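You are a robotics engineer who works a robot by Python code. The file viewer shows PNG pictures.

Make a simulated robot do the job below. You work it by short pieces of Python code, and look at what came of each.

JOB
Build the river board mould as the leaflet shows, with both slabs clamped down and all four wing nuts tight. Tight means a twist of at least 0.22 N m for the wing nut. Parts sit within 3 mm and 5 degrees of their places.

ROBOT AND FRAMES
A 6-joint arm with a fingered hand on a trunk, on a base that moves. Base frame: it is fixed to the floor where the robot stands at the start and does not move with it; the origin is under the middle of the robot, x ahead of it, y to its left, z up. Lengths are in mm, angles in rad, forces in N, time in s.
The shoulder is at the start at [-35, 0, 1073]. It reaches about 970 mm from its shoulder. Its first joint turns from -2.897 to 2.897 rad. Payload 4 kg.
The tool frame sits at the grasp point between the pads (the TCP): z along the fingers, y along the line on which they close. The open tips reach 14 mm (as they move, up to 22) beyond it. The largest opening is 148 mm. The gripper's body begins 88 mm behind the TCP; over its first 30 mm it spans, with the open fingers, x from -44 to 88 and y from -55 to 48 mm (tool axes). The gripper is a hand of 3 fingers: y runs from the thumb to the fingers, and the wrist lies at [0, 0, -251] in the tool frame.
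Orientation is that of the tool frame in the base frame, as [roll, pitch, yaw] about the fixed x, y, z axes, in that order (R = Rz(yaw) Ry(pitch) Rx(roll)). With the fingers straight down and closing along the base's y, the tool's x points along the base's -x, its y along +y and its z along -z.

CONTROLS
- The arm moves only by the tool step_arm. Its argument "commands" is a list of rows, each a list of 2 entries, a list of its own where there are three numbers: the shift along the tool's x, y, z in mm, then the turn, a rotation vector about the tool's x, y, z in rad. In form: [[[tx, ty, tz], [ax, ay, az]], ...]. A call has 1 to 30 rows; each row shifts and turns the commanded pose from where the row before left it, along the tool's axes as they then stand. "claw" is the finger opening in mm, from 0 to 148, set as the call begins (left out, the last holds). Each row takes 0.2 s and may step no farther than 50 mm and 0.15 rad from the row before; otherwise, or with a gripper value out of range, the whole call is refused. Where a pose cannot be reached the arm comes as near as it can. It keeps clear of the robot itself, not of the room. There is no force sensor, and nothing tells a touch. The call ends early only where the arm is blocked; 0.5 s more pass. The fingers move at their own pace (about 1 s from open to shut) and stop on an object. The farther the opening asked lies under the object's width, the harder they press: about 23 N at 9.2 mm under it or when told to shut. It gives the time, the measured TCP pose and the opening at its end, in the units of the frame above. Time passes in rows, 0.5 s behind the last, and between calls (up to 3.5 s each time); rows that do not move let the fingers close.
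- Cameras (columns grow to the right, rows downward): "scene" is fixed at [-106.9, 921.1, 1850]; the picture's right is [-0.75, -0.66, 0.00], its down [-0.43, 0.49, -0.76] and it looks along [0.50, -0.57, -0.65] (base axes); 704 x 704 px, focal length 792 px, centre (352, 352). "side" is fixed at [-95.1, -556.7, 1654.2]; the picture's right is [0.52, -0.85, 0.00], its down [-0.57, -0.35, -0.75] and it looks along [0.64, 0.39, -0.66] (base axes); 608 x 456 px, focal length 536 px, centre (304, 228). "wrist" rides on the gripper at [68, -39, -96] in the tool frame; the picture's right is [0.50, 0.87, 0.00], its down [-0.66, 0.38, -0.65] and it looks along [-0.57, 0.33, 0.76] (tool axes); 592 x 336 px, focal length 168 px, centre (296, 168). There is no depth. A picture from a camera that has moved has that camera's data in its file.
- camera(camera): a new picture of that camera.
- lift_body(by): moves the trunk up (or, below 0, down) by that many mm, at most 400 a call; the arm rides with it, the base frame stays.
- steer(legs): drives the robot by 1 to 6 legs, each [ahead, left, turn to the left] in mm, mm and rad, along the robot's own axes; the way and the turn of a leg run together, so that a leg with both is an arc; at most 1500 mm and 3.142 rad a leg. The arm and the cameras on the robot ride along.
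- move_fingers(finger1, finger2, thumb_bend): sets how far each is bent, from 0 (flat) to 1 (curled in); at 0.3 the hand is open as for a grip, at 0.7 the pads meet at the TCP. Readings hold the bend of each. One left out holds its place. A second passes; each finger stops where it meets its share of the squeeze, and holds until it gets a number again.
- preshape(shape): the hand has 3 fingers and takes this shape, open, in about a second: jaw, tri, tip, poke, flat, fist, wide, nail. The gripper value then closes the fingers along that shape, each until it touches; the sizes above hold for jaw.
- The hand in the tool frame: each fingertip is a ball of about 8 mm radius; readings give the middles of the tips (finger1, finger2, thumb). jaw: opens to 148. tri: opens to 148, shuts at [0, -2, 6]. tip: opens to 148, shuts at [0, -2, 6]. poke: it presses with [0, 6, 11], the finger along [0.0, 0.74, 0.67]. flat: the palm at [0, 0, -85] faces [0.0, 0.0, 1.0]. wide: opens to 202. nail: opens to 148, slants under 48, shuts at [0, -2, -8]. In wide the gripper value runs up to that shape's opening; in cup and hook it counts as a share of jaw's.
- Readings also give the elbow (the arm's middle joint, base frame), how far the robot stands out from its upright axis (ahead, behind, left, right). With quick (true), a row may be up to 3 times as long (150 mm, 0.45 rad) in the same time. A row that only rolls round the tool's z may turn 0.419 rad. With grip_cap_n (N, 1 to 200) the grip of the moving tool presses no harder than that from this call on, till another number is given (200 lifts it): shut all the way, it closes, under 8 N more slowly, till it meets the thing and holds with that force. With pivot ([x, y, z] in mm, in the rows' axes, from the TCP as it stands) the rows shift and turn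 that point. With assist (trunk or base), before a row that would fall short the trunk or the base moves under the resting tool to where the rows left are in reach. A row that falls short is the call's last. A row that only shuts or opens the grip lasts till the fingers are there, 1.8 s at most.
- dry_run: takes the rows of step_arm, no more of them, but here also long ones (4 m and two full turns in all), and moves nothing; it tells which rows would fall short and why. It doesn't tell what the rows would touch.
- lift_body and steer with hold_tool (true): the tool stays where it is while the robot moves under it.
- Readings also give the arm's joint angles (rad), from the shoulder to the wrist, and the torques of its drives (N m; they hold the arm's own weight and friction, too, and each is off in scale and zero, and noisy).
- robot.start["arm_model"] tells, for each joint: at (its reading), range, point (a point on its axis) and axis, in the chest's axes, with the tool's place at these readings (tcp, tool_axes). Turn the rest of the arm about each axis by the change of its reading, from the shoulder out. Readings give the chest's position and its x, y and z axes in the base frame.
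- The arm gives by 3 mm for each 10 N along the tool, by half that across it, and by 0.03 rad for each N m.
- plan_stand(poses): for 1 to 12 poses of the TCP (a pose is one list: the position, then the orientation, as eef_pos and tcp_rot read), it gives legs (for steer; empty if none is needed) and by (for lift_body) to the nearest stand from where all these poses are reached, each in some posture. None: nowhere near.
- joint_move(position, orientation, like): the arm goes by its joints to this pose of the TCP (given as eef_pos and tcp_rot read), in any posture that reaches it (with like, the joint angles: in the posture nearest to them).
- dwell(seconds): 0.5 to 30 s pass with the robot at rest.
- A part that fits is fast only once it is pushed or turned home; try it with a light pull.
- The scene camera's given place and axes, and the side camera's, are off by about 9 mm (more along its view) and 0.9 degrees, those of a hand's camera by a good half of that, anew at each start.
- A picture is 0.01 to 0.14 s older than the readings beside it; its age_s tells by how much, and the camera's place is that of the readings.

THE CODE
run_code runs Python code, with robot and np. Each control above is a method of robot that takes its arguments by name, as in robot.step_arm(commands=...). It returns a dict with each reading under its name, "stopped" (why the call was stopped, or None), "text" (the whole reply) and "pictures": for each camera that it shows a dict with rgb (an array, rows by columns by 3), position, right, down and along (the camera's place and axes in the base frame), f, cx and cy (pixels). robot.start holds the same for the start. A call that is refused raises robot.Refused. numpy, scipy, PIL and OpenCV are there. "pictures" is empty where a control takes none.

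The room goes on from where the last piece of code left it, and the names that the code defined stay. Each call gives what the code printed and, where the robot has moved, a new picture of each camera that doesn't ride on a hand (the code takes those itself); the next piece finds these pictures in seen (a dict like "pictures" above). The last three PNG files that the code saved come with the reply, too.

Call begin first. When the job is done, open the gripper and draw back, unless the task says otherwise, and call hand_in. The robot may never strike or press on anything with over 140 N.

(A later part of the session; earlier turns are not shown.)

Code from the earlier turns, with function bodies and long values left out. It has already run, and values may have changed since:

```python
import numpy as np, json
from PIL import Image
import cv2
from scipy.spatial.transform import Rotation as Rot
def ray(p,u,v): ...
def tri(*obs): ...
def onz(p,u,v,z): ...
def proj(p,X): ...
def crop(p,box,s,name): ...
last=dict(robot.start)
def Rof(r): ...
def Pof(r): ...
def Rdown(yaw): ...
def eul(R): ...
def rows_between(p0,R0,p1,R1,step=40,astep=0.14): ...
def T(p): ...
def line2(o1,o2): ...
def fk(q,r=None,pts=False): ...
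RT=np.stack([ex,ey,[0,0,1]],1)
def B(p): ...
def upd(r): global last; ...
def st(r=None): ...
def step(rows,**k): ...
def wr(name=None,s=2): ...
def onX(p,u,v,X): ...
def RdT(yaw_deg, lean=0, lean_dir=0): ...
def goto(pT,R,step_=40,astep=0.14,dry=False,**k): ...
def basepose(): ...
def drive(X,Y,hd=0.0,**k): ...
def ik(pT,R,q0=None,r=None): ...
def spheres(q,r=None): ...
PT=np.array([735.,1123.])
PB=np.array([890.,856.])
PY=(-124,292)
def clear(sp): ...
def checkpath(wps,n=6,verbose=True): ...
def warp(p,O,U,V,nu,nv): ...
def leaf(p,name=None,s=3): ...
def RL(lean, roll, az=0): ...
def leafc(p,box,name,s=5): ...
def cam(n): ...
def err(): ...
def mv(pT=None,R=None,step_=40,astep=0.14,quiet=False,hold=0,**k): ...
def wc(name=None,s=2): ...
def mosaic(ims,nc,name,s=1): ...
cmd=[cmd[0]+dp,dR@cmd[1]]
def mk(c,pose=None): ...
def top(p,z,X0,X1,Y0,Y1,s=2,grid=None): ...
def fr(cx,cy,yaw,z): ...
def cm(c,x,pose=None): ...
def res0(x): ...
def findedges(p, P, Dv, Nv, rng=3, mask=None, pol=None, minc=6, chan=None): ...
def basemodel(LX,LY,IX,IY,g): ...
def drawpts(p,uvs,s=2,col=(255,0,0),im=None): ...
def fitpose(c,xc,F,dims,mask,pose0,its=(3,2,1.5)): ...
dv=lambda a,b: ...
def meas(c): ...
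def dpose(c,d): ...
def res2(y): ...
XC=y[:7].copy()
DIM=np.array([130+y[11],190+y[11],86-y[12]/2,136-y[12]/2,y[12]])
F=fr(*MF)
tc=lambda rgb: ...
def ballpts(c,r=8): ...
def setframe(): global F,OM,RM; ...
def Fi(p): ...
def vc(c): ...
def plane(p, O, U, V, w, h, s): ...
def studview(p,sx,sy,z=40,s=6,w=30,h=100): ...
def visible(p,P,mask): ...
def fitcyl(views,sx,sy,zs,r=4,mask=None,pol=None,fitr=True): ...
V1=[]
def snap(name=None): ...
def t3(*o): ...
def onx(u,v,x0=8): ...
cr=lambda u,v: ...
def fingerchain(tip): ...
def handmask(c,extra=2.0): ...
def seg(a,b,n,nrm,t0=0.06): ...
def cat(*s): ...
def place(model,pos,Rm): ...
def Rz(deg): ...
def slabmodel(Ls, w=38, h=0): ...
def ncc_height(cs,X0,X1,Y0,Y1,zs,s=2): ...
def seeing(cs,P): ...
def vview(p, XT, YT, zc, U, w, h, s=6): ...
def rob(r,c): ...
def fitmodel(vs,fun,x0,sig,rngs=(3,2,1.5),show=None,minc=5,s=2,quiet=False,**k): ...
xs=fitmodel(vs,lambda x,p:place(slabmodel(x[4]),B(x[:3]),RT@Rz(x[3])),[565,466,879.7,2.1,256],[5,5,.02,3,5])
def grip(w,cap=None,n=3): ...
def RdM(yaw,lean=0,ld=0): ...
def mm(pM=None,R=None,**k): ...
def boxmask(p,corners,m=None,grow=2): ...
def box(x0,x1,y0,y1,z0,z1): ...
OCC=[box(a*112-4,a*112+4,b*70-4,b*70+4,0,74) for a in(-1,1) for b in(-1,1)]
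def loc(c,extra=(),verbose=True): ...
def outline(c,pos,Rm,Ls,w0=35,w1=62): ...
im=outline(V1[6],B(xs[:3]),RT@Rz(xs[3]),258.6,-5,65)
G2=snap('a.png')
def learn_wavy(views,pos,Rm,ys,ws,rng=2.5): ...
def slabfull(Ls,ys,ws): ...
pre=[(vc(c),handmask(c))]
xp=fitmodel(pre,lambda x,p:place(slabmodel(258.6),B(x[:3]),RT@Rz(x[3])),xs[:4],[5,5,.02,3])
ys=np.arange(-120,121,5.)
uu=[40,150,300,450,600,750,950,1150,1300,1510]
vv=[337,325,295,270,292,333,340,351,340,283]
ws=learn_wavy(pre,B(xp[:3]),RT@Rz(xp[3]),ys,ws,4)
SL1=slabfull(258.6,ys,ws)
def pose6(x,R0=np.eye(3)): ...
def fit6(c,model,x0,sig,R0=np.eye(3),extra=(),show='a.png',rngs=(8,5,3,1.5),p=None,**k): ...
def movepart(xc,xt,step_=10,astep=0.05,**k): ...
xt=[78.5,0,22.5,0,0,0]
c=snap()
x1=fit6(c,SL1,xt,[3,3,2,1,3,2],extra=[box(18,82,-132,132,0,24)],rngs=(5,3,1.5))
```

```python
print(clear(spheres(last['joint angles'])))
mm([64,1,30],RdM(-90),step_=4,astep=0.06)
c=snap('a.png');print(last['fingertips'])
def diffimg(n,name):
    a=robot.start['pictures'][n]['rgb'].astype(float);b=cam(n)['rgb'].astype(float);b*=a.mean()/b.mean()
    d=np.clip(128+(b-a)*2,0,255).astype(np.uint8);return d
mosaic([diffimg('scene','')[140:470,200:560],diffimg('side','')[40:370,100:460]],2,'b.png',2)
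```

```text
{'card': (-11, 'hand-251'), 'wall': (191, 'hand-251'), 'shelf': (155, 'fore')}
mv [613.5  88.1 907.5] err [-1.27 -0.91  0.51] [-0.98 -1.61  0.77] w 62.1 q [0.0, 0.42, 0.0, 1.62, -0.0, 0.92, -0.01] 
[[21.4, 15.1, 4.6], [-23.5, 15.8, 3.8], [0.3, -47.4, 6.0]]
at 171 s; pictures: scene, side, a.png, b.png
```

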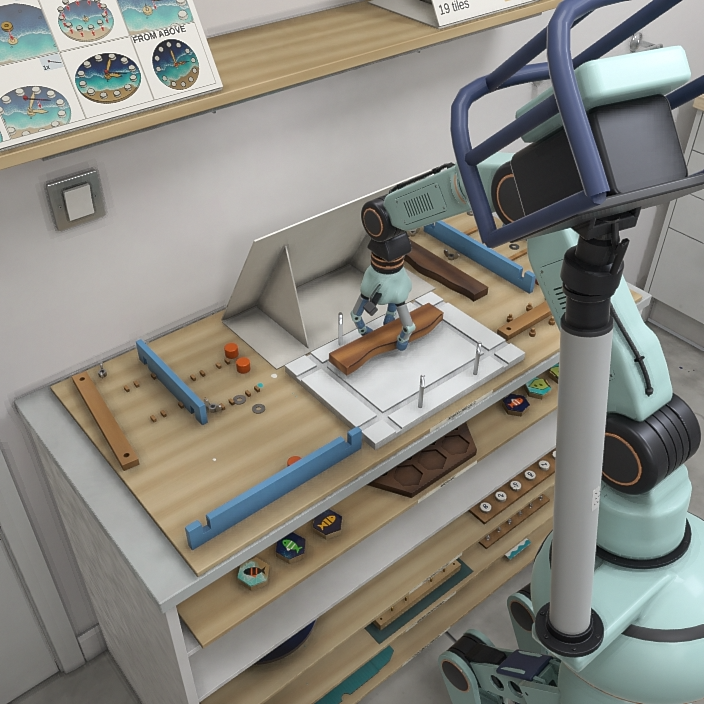

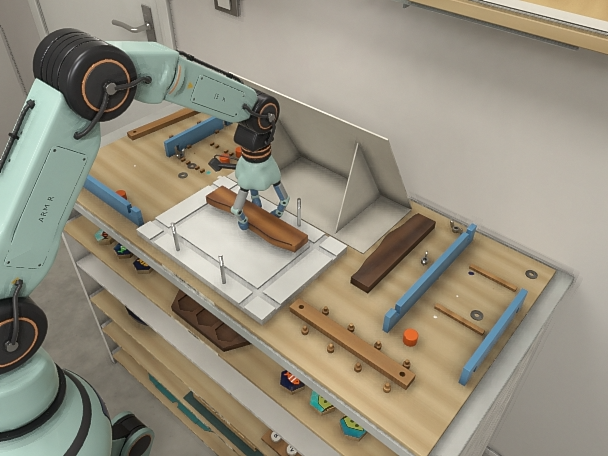

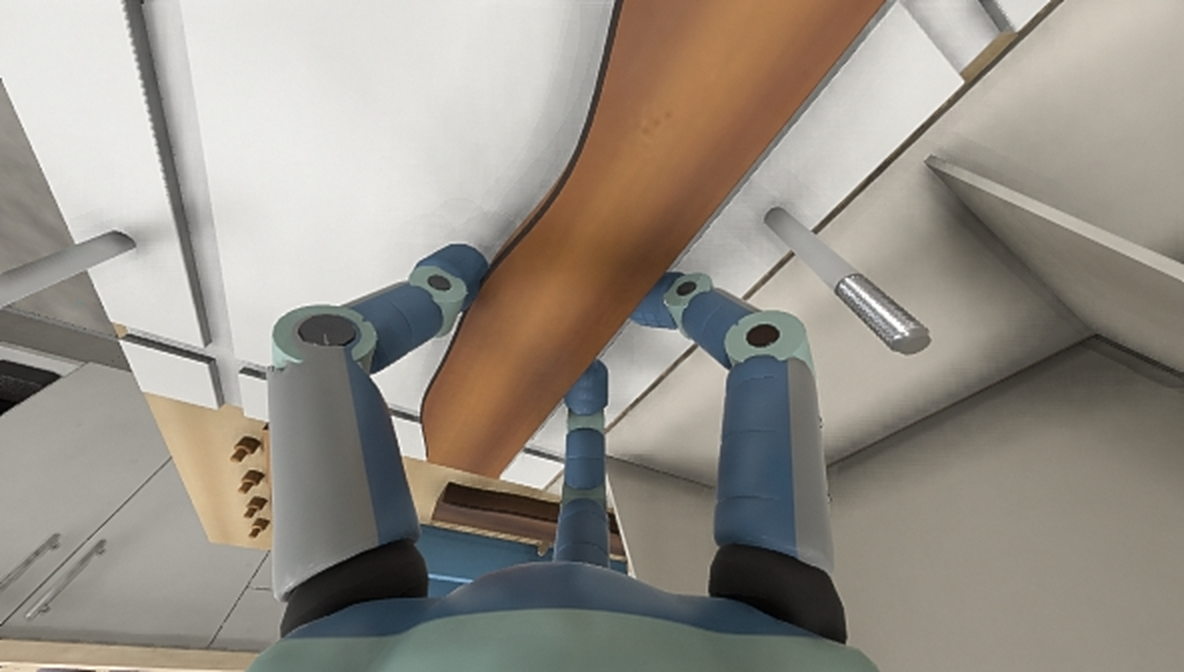

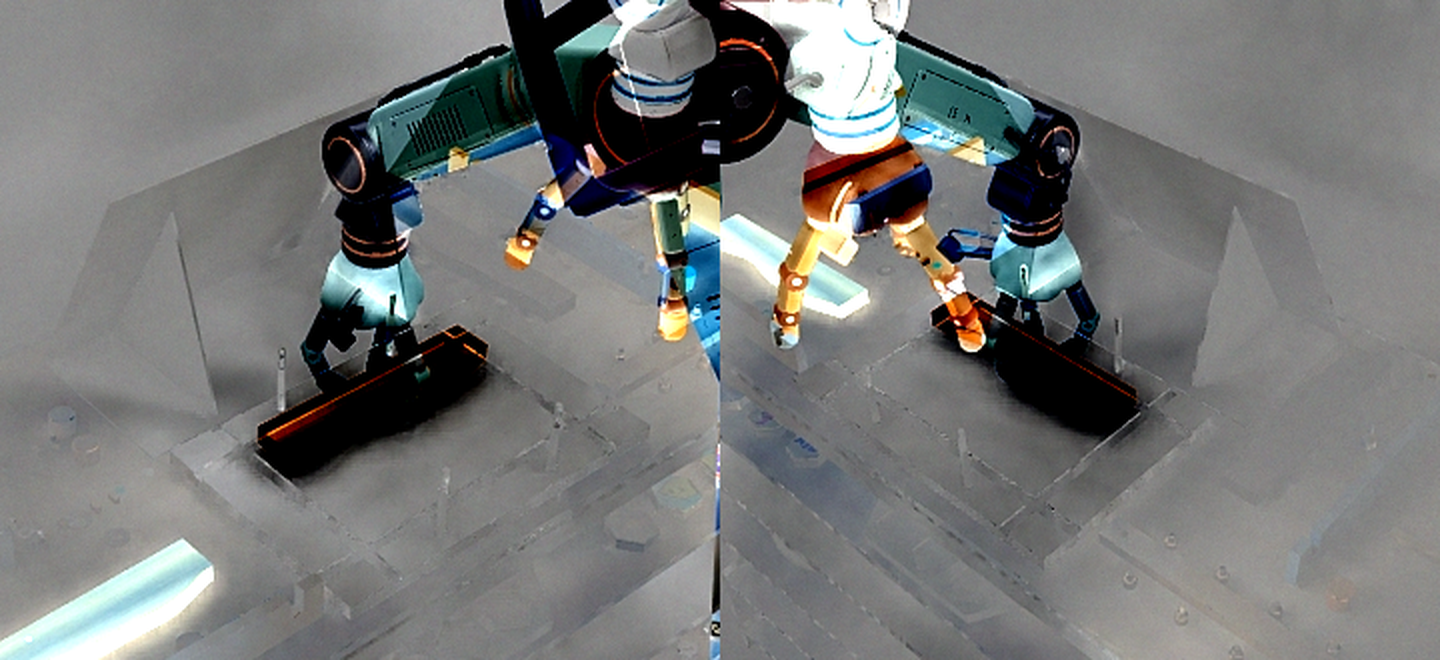

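```python
def clear(sp):
    res={}
    for c,rad,n in sp:
        s=PB-PT;t=np.clip((c[[0,2]]-PT)@s/(s@s),0,1);d=np.linalg.norm(c[[0,2]]-(PT+t*s));dy=max(PY[0]-c[1],c[1]-PY[1],0)
        dc=np.hypot(d,dy)-rad
        dw=927+0.0132*(690-c[1])-c[0]-rad
        ds=np.hypot(max(700-c[0],0),max(1368-c[2],0))-rad
        for k,v in (('card',dc),('wall',dw),('shelf',ds)):
            if k not in res or v<res[k][0]: res[k]=(round(float(v)),n)
    return res
_mv=mv
def mv(pT=None,R=None,step_=40,astep=0.14,guard=3,**k):
    p1=T(cmd[0]) if pT is None else np.array(pT,float);R1=cmd[1] if R is None else R
    p0=T(cmd[0]);rv=Rot.from_matrix(cmd[1].T@R1).as_rotvec();n=int(max(1,np.linalg.norm(p1-p0)/50,np.linalg.norm(rv)/0.3));q=np.array(last['joint angles'])
    if guard is not None:
        for t in np.linspace(0,1,n+1)[1:]:
            q,e=ik(p0+(p1-p0)*t,cmd[1]@Rot.from_rotvec(rv*t).as_matrix(),q);cl=clear(spheres(q))
            if e>2 or min(v[0] for v in cl.values())<guard: raise RuntimeError(f'guard t={t} ikerr={e:.1f} {cl} q={q}')
    return _mv(p1,R1,step_,astep,**k)
x1=fit6(c,SL1,[75,0,32,0,0,0],[3,3,1,1,.2,2],extra=[box(18,82,-132,132,10,34)],rngs=(5,3,1.5))
pm=Fi(cmd[0]);print(pm)
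```

```text
loc d [ 0.77  0.22 -0.16  1.17  0.82 -0.58] tcp [63.27  0.85 30.06] tilt [-0.28  0.03  0.26]
fit [72.98  4.48 36.18  1.68 -0.07  0.46] sd [0.04 0.24 0.13 0.05 0.18 0.04] n [57] med 0.137
[64.  1. 30.]
at 171 s; pictures: a.png
```

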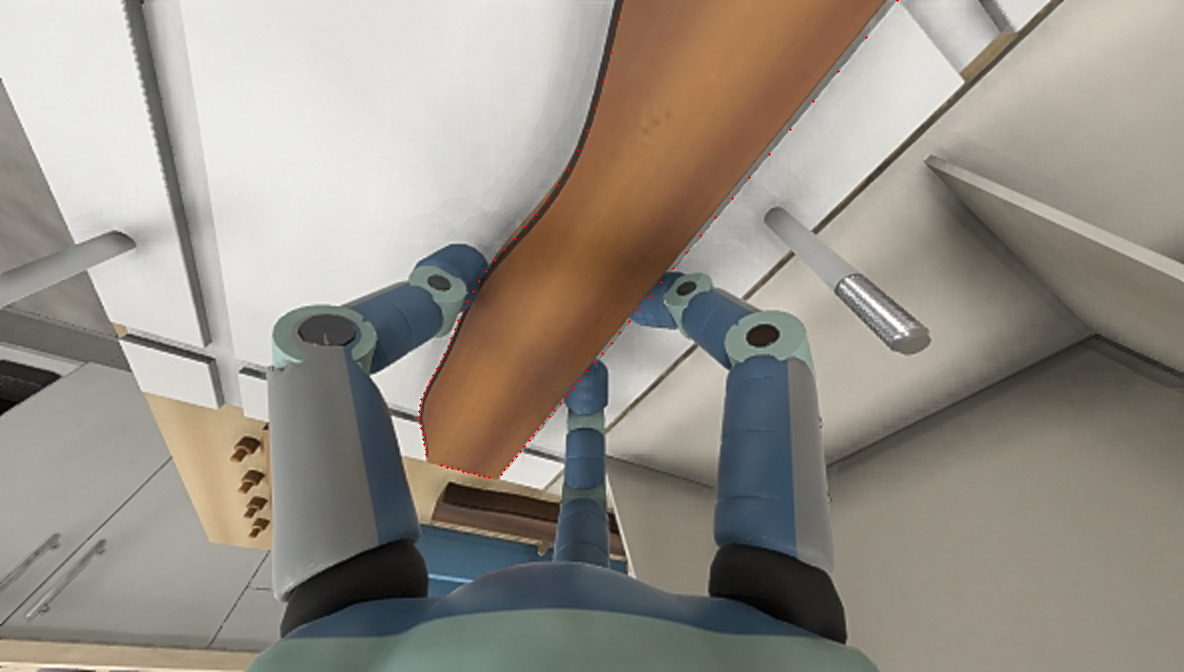

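```python
wood=lambda im: im[...,0]-im[...,2]
blue=lambda im: im[...,2]-im[...,0]
mm([66.5,0,17],step_=3)
c=snap();x1=fit6(c,SL1,[76,0,20,0,0,0],[3,3,.3,.1,.2,2],extra=[box(18,82,-132,132,0,22)],rngs=(5,3,1.5),chan=wood,pol=-1);print(last['fingertips'],last['joint torques'])
```

```text
mv [616.   87.1 894.5] err [ 0.35 -0.95  0.01] [-1.01  0.39  0.77] w 62.1 q [0.0, 0.44, 0.0, 1.61, -0.0, 0.91, -0.01] 
loc d [ 0.87  0.37 -0.42 -0.15  0.67 -0.87] tcp [66.71 -0.47 17.08] tilt [-1.98  0.83 -0.61]
fit [77.84 -1.61 18.37  0.02  0.1   0.31] sd [0.03 0.17 0.08 0.04 0.18 0.02] n [66] med 0.051
[[21.4, 15.1, 4.6], [-23.5, 15.8, 3.8], [0.3, -47.4, 6.0]] [-0.75, -22.15, 0.31, -9.55, 0.0, -0.04, 0.09]
at 173 s; pictures: scene, side, a.png
```

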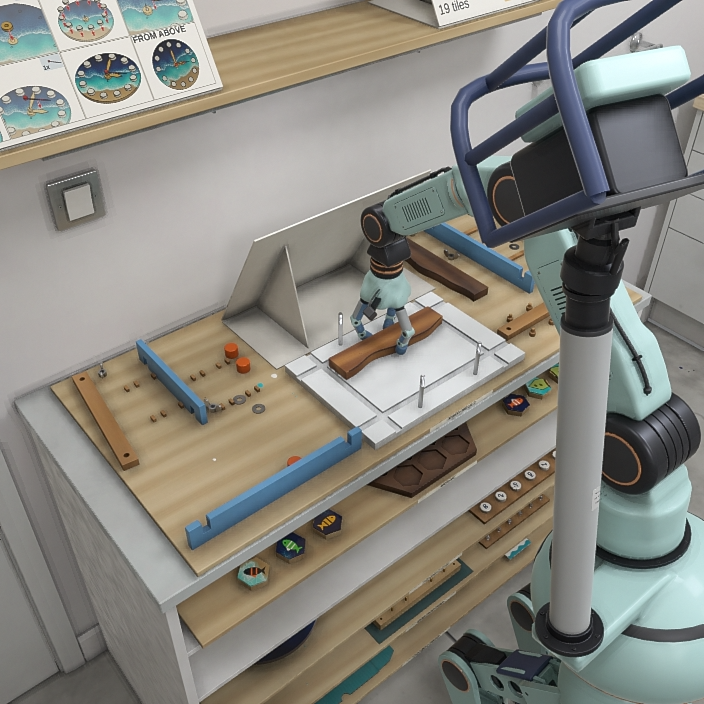

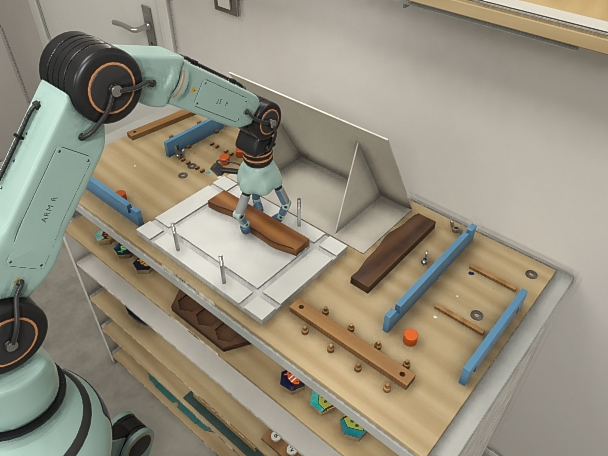

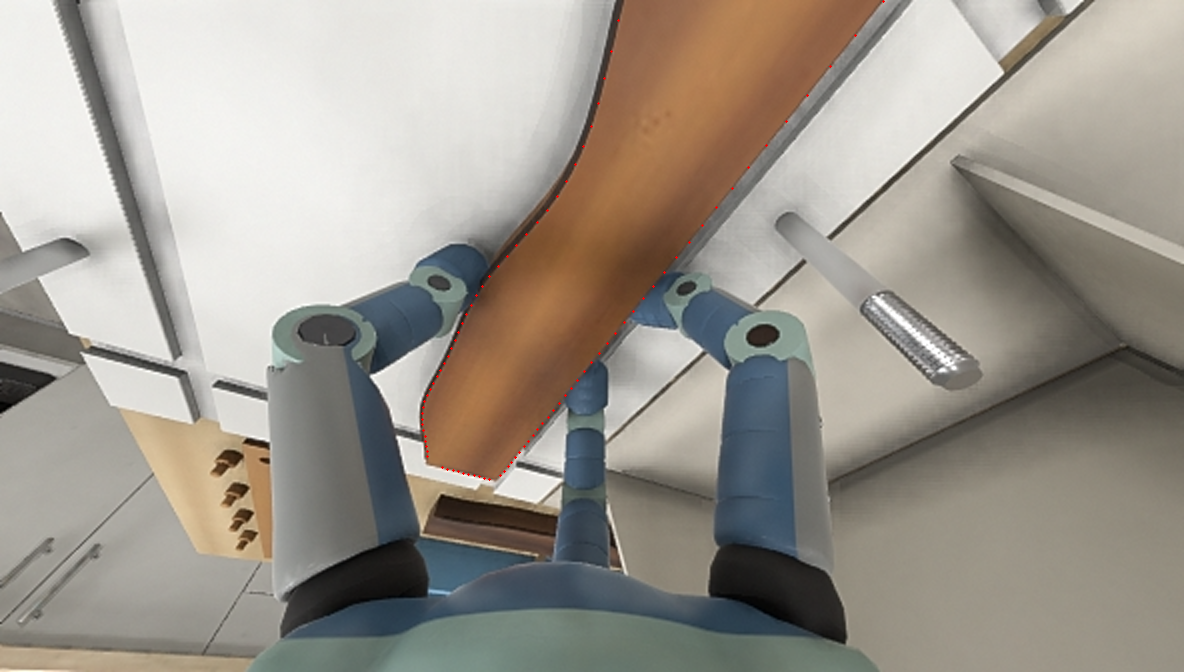

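```python
grip(92)
mm([66.5,0,60],step_=12)
mm([40,0,110],RdM(-90),claw=148)
A1=[]
for (px,py,pz,yaw) in ((30,70,110,-120),(30,-60,110,40),(20,0,120,-30)):
    mm([px,py,pz],RdM(yaw));A1.append(snap())
SB1=box(20,82,-132,132,0,21)
vs=[(loc(c,[SB1]),handmask(c)) for c in A1]
def flat(model_fn): return lambda x,p:place(model_fn(x),F(x[:3]),RM@Rz(x[3]))
x1=fitmodel(vs,flat(lambda x:slabmodel(x[4])),[78,0,20,0,258.6],[3,3,1,1,2],show='a.png',chan=wood,pol=-1,s=1)
```

```text
grip 94.1 [[46.2, 27.7, 5.5], [-47.4, 27.2, 6.6], [0.6, -53.0, 6.0]] 
mv [616.   87.1 937.5] err [-0.23  0.06  1.11] [-1.01  0.58  0.77] w 94.1 q [0.0, 0.38, 0.0, 1.58, 0.0, 1.0, -0.01] 
mv [589.5  86.7 987.5] err [-0.56 -0.61 -0.19] [-1.01  0.58  0.77] w 146.8 q [0.0, 0.26, 0.0, 1.62, 0.0, 1.07, -0.01] 
mv [578.6 156.6 987.5] err [-0.94  1.86 -0.89] [-2.25 -4.   -2.63] w 147.4 q [-0.15, 0.25, 0.0, 1.65, -0.04, 1.06, 0.68] 
mv [580.3  26.6 987.5] err [ 1.47 -1.12 -0.89] [2.62 0.94 3.03] w 147.4 q [0.13, 0.26, 0.0, 1.64, 0.03, 1.07, -2.43] 
mv [569.5  86.5 997.5] err [-0.75  0.19  0.71] [ 1.39 -0.78 -0.43] w 147.4 q [0.0, 0.2, 0.0, 1.69, 0.0, 1.07, -1.06] 
loc d [ 0.29 -0.44  0.39 -0.39 -0.31 -0.37] tcp [ 29.4   70.84 109.65] tilt [    2.13    -5.45 -1574.79]
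loc d [0.35 0.46 0.01 0.46 3.4  0.35] tcp [ 30.98 -61.24 109.61] tilt [   4.04    2.53 1224.83]
loc d [ 0.22 -0.19  0.19  0.51 -3.25  2.57] tcp [ 19.3   -0.91 120.74] tilt [ 1.41 -4.68  2.12]
fit [ 77.48  -0.32  19.26   0.46 257.24] sd [0.05 0.04 0.08 0.02 0.07] n [59, 60, 52] med 0.092
at 184 s; pictures: scene, side, a.png
```

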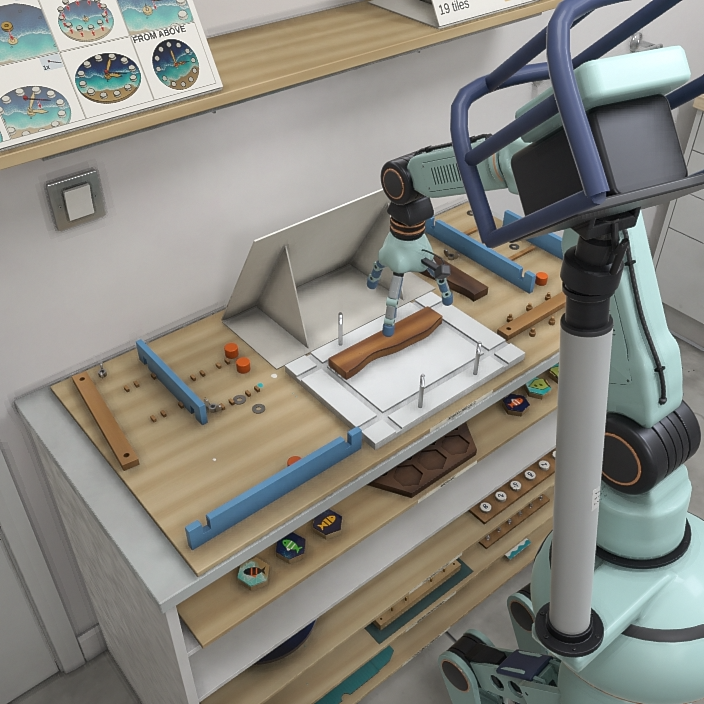

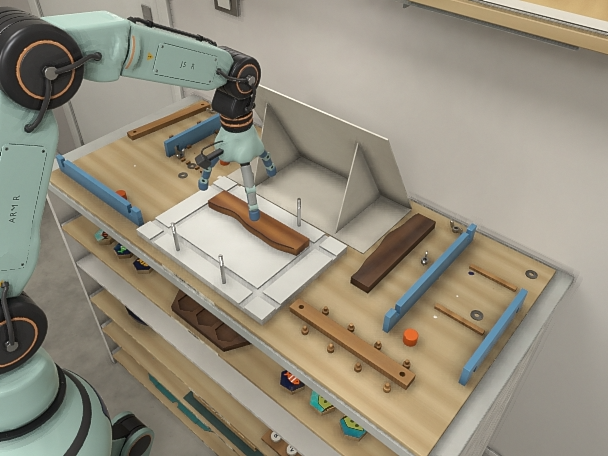

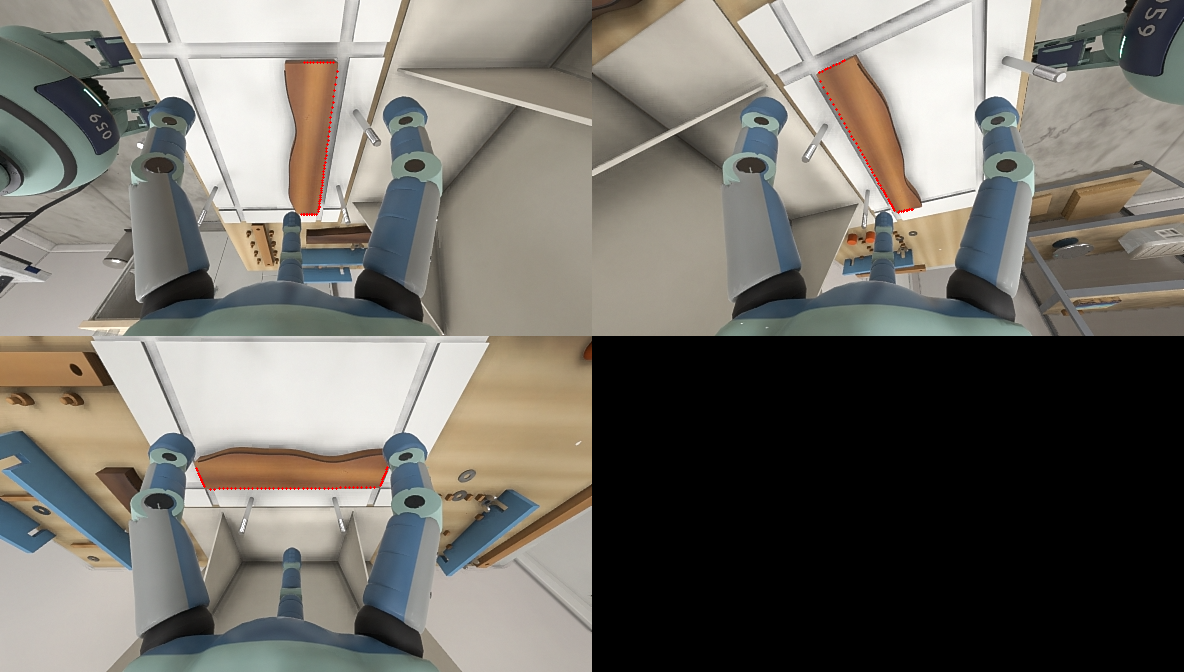

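```python
def slabnow(c,x0,Ls=257.2,h=19.3,box_=None,sy=3):
    p=loc(c,[box_ if box_ is not None else SB1],verbose=False)
    x=fitmodel([(p,handmask(c))],flat(lambda x:slabmodel(Ls)),[x0[0],x0[1],h,x0[3]],[3,sy,.01,1],chan=wood,pol=-1,quiet=True)
    print('slab',x,'ends x',np.round([x[0]-np.radians(x[3])*128*s*np.cos(np.radians(round(x[3]/180)*180))+np.radians(round(x[3]/180)*180)*128*s*np.cos(np.radians(round(x[3]/180)*180)) for s in(1,-1)],2),'tcp',Fi(c['v'][0]));return x
mm([72,57,95],RdM(-90),claw=92)
mm([72,57,18],step_=12);print(last['fingertips'])
xa=slabnow(snap('a.png'),x1)
for px in (78,79.5,80.5):
    mm([px,57,18],step_=2,quiet=True);xa=slabnow(snap('a.png'),xa)
```

```text
mv [620.8 144.2 972.5] err [ 0.13 -0.18 -0.19] [-1.96 -2.62  1.77] w 92.1 q [-0.11, 0.37, 0.0, 1.5, -0.02, 1.09, 0.11] 
mv [620.8 144.2 895.5] err [-1.98  0.87  0.11] [-1.96 -2.62  3.77] w 92.1 q [-0.11, 0.46, 0.0, 1.59, -0.03, 0.92, 0.11] 
[[46.7, 27.2, 5.6], [-46.5, 27.3, 6.2], [0.7, -54.7, 5.4]]
slab [77.32 -0.22 19.3   0.34] ends x [76.57 78.07] tcp [71.21 57.5  16.95]
slab [77.25 -0.22 19.3   0.3 ] ends x [76.58 77.93] tcp [78.42 56.94 17.38]
slab [77.25 -0.2  19.3   0.31] ends x [76.55 77.95] tcp [79.66 56.78 17.33]
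slab [77.43 -0.26 19.3   0.23] ends x [76.93 77.94] tcp [81.29 56.91 17.43]
at 190 s; pictures: scene, side, a.png
```

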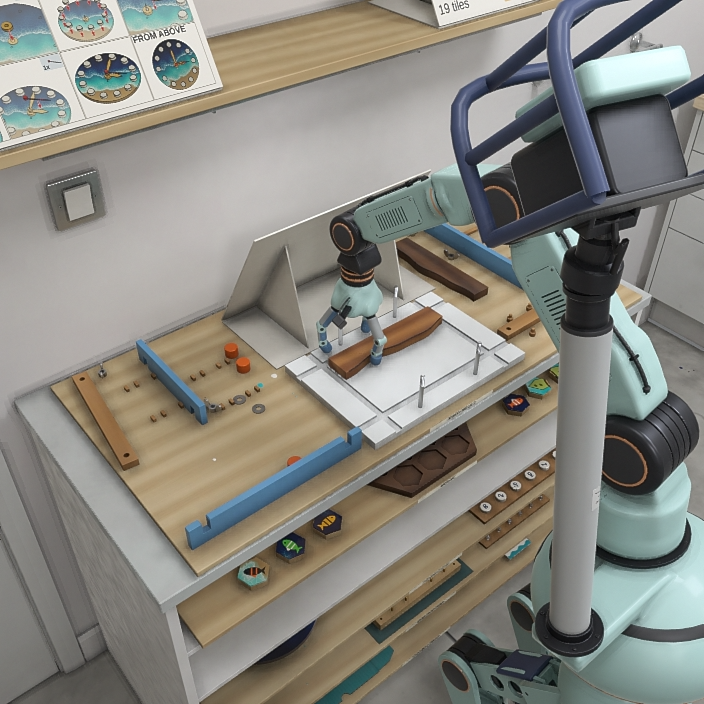

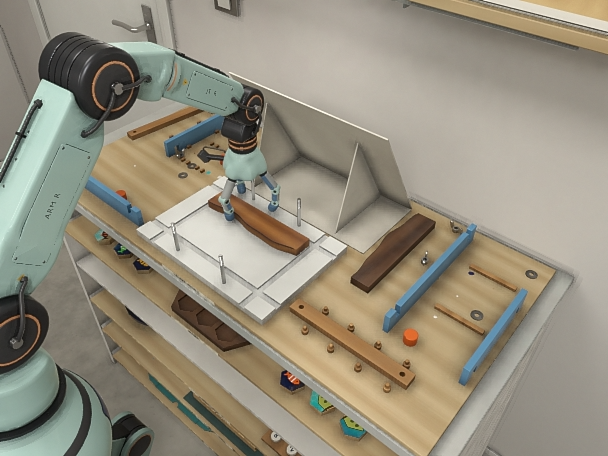

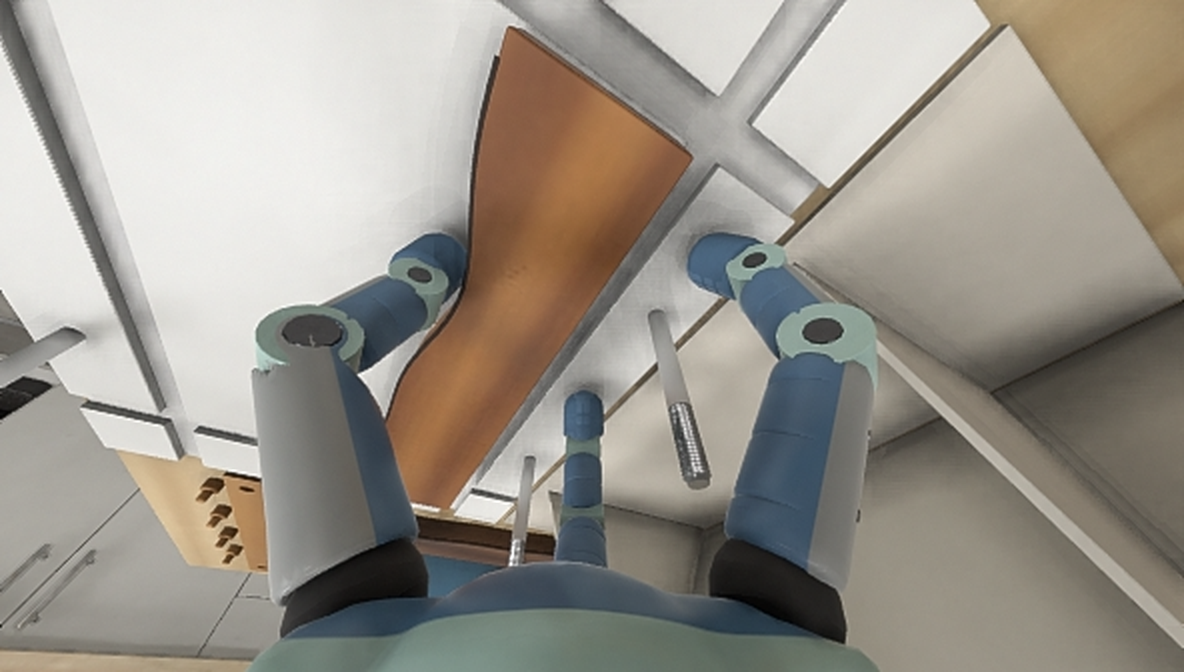

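```python
for px in (81.3,82.0,82.7):
    mm([px,57,18],step_=2,quiet=True);xa=slabnow(snap(),xa)
    if xa[0]-np.radians(xa[3])*128>78.1: break
mm([76,57,18],step_=3,quiet=True);mm([76,57,95],step_=15)
mm([30,0,130],RdM(-90),claw=148)
xa=slabnow(snap(),xa)
V2=[]
for (xx,y,z,yaw) in ((540,-150,1040,-60),(540,-280,1030,-30),(560,-290,1030,-130)):
    mv([xx,y,z],RdT(yaw));V2.append(snap())
mosaic([c['rgb'] for c in V2],2,'a.png',1.5)
```

```text
slab [77.39 -0.28 19.3   0.21] ends x [76.92 77.87] tcp [80.85 56.86 17.46]
slab [77.46 -0.32 19.3   0.15] ends x [77.13 77.79] tcp [81.52 56.27 17.58]
slab [77.93 -0.31 19.3  -0.09] ends x [78.14 77.73] tcp [82.21 56.91 17.54]
mv [624.8 144.2 972.5] err [-1.17  0.54  1.41] [-1.95 -3.62  3.77] w 90.7 q [-0.11, 0.37, 0.0, 1.49, -0.02, 1.1, 0.11] 
mv [ 579.5   86.6 1007.5] err [ 0.37 -0.85  0.51] [ 0.05 -3.59  3.77] w 146.9 q [0.01, 0.22, 0.0, 1.64, 0.0, 1.1, -0.02] 
slab [78.04 -0.38 19.3   0.03] ends x [77.98 78.09] tcp [ 29.15  -1.96 130.49]
mv [ 540. -150. 1040.] err [1.53 0.68 0.  ] [ 4.67 -6.07  1.38] w 146.8 q [0.52, 0.26, 0.0, 1.51, 0.1, 1.22, -1.07] 
mv [ 540. -280. 1030.] err [ 1.92  1.11 -1.9 ] [9.94 0.05 2.76] w 146.8 q [0.72, 0.5, 0.0, 1.19, 0.13, 1.33, -1.79] 
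mv [ 560. -290. 1030.] err [-2.24 -1.14 -1.3 ] [ 3.44 -3.67 -2.89] w 146.8 q [0.72, 0.56, 0.0, 1.08, 0.13, 1.37, -0.03]
at 201 s; pictures: scene, side, a.png
```

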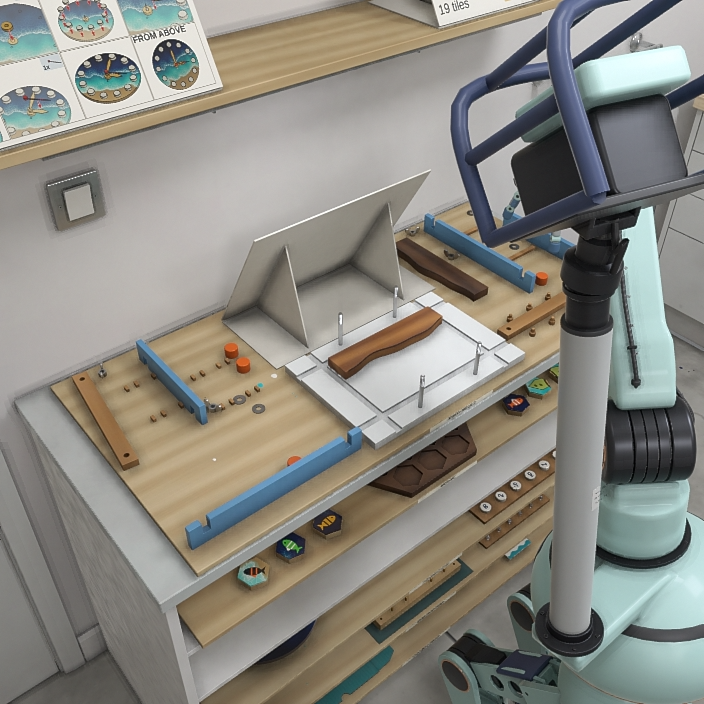

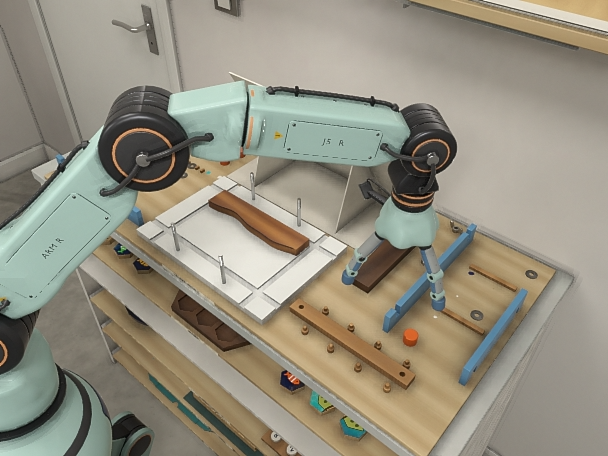

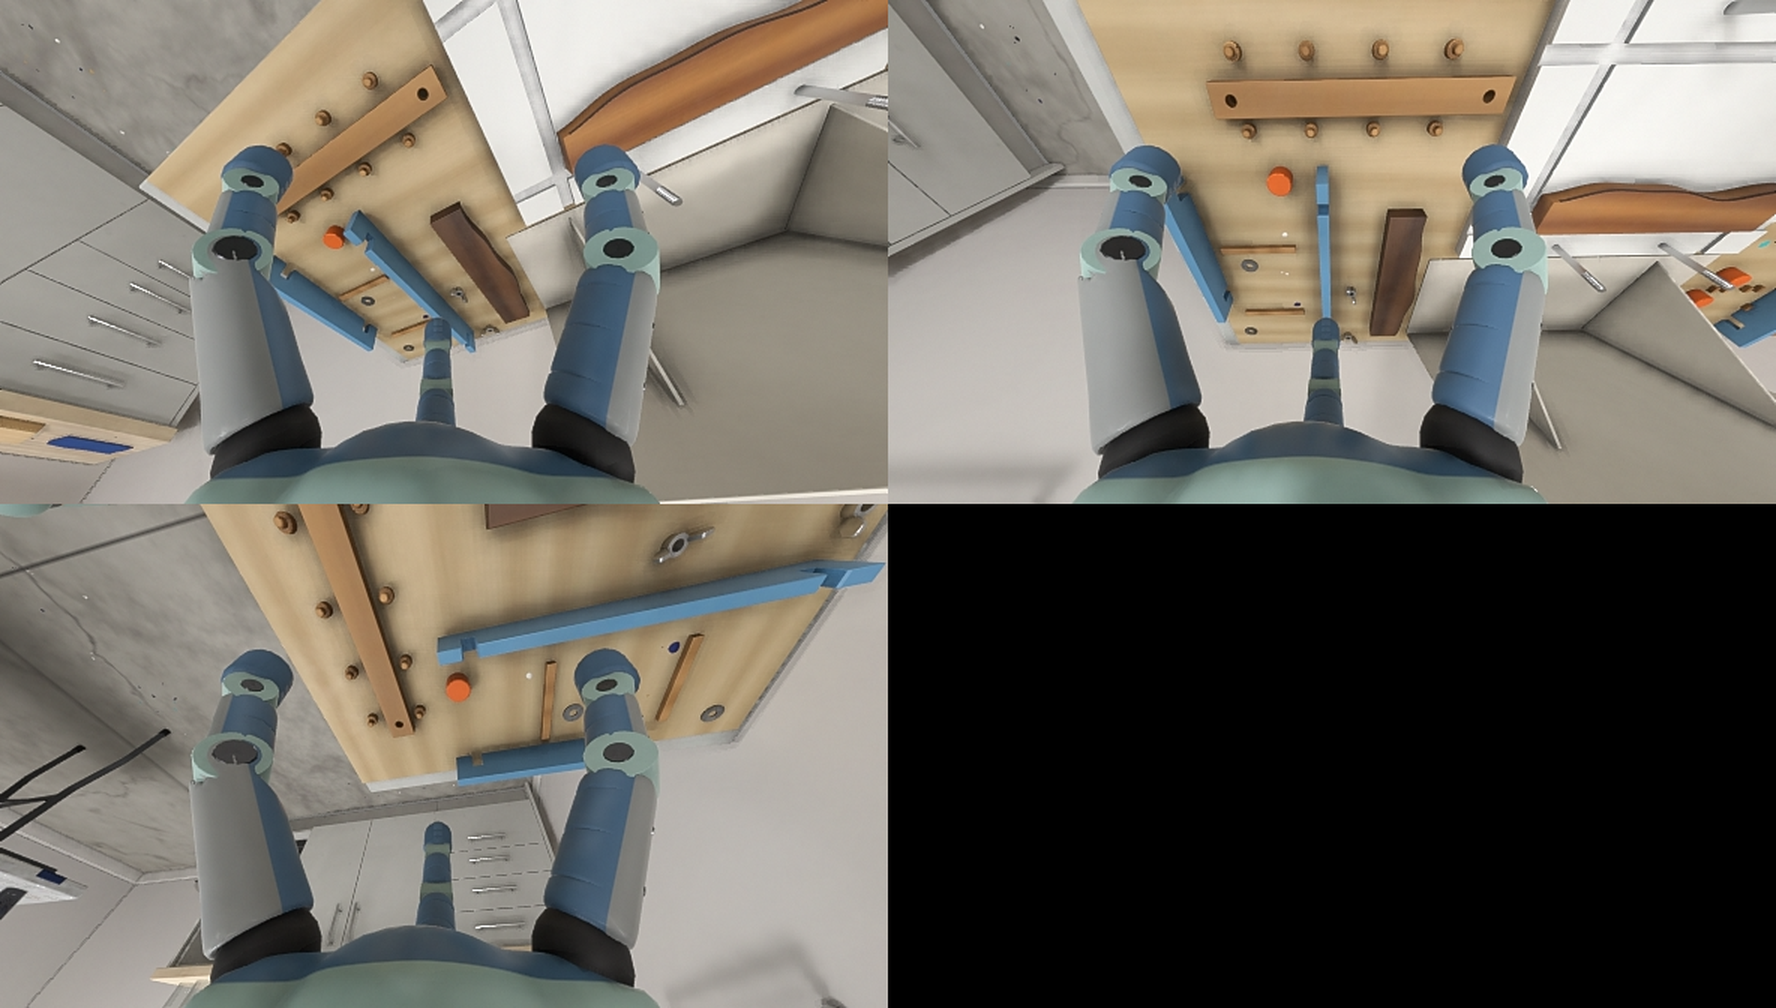

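```python
mv([500,60,1050],RdT(-90))
def resync(n=4):
    # re-estimate the commanded pose from a few small moves
    global cmd
    cmd=[Pof(last),Rof(last)];ds=[]
    p0=T(cmd[0]);R0=cmd[1]
    for i,(d,a) in enumerate((([6,4,5],[.02,.02,.03]),([-5,6,10],[-.02,.02,-.03]),([4,-6,5],[.02,-.02,.0]),([-6,-3,12],[-.02,-.02,.03]),([3,3,8],[0,.01,-.02]),([0,0,0],[0,0,0]))):
        _mv(p0+d,Rot.from_rotvec(a).as_matrix()@R0,quiet=True);c=snap();ds.append(dv(c['m'],cmd))
    d=np.mean(ds,0);cmd=[cmd[0]+d[:3],Rot.from_rotvec(d[3:]/1000).as_matrix()@cmd[1]];print('resync',d,np.std(ds,0))
drive(112,-185);print(last['text']);resync()
mv([540,60,1020],RdT(-30));c=snap('a.png');loc(c,[SB1]);
```

```text
mv [ 500.   60. 1050.] err [-0.85  0.41  0.2 ] [-2.   -1.59 -2.01] w 146.8 q [0.07, -0.02, 0.0, 1.84, 0.01, 1.14, -0.07] 
base [113.129, -183.483, 0.006] None
t 206.8 T [ 500.8 -210.9 1050.1] z-axis [0.002, -0.001, -1.0] yaw -90.3 w 146.8 q [0.075, -0.016, 0.0, 1.838, 0.014, 1.138, -0.073] stopped None
time_s: 206.8
eef_pos: [457.1, -293.9, 1050.1]
tcp_rot: [3.14, 0.001, 1.393]
width: 146.8
shape: jaw
bend: [0.3, 0.3, 0.31]
fingertips: [[70.4, 40.7, 6.1], [-71.1, 40.7, 6.2], [0.0, -81.8, 5.8]]
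joint angles: [0.075, -0.016, 0.0, 1.838, 0.014, 1.138, -0.073]
joint torques: [-0.31, -13.75, 0.42, -10.29, -0.13, -0.01, -0.01]
elbow: [136.4, -212.0, 1410.0]
trunk travel left (down, up): [-199.0, 118.0]
robot x, y, heading: [79.9, -200.2, -0.167]
stands out: [444.0, 309.0, 353.0, 260.0]
chest position: [11.7, -189.4, 1052.4]
chest axes: [[0.9695, -0.1671, -0.1791], [0.1697, 0.9855, -0.0007], [0.1766, -0.0297, 0.9838]]
resync [-1.41 -1.39  0.51  0.91 -1.44  0.05] [0.7  0.41 0.42 1.34 1.41 2.33]
mv [ 540.   60. 1020.] err [ 0.59  0.84 -0.8 ] [-5.11 -1.67  1.78] w 146.8 q [-0.53, 0.29, 0.0, 1.52, -0.1, 1.18, -0.49] 
loc d [ 0.73  0.09 -0.61 -0.14  0.25  0.06] tcp [ -9.51 -26.07 142.24] tilt [-4.5  -1.63  1.45]
at 214 s; pictures: scene, side, a.png
```

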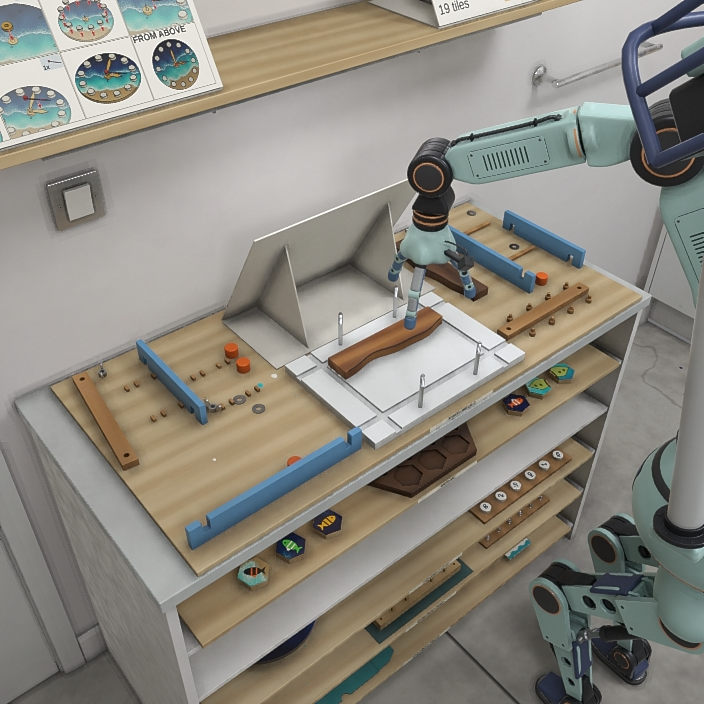

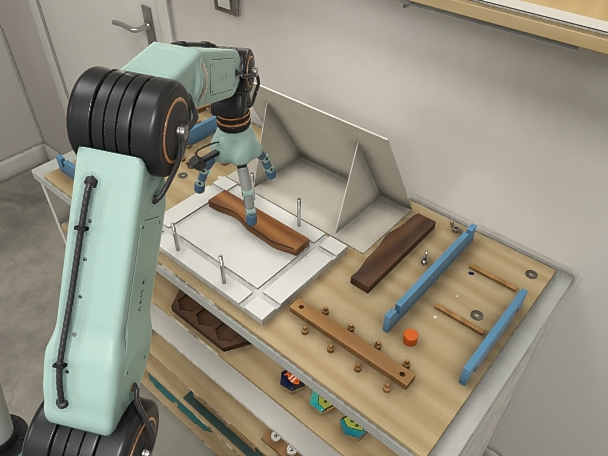

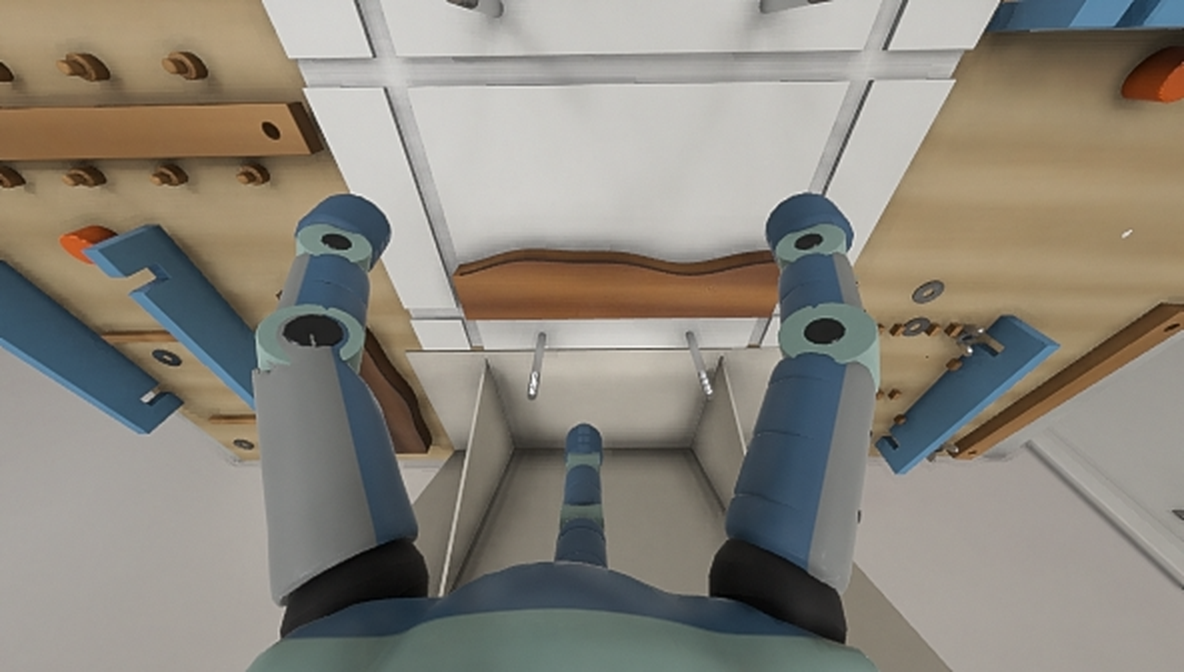

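```python
mv([560,-200,1020],RdT(-60));V2.append(snap())
mv([650,-260,1000],RdT(-60));V2.append(snap())
mv([680,-300,1010],RdT(-130));V2.append(snap())
mv([760,-320,1000],RL(35,0,-10));V2.append(snap('b.png'))
Image.fromarray(top(vc(V2[-1]),862,540,960,-500,-100,3,50)).save('a.png')
```

```text
mv [ 560. -200. 1020.] err [0.38 0.88 1.4 ] [ 3.76  1.48 -4.62] w 146.8 q [0.04, 0.16, 0.0, 1.68, 0.01, 1.12, -0.56] 
mv [ 650. -260. 1000.] err [-0.04  3.02  2.4 ] [ 0.94  2.38 -1.61] w 146.8 q [0.14, 0.43, 0.0, 1.31, 0.03, 1.23, -0.66] 
mv [ 680. -300. 1010.] err [-0.67 -0.79  0.3 ] [5.13 3.   1.12] w 146.8 q [0.21, 0.54, 0.0, 1.09, 0.04, 1.34, 0.48] 
mv [ 760. -320. 1000.] err [ 1.59  0.98 -0.2 ] [-1.03 -2.04  5.67] w 146.8 q [0.22, 0.4, 0.0, 1.5, 0.13, 0.45, 1.97]
at 222 s; pictures: scene, side, b.png, a.png
```

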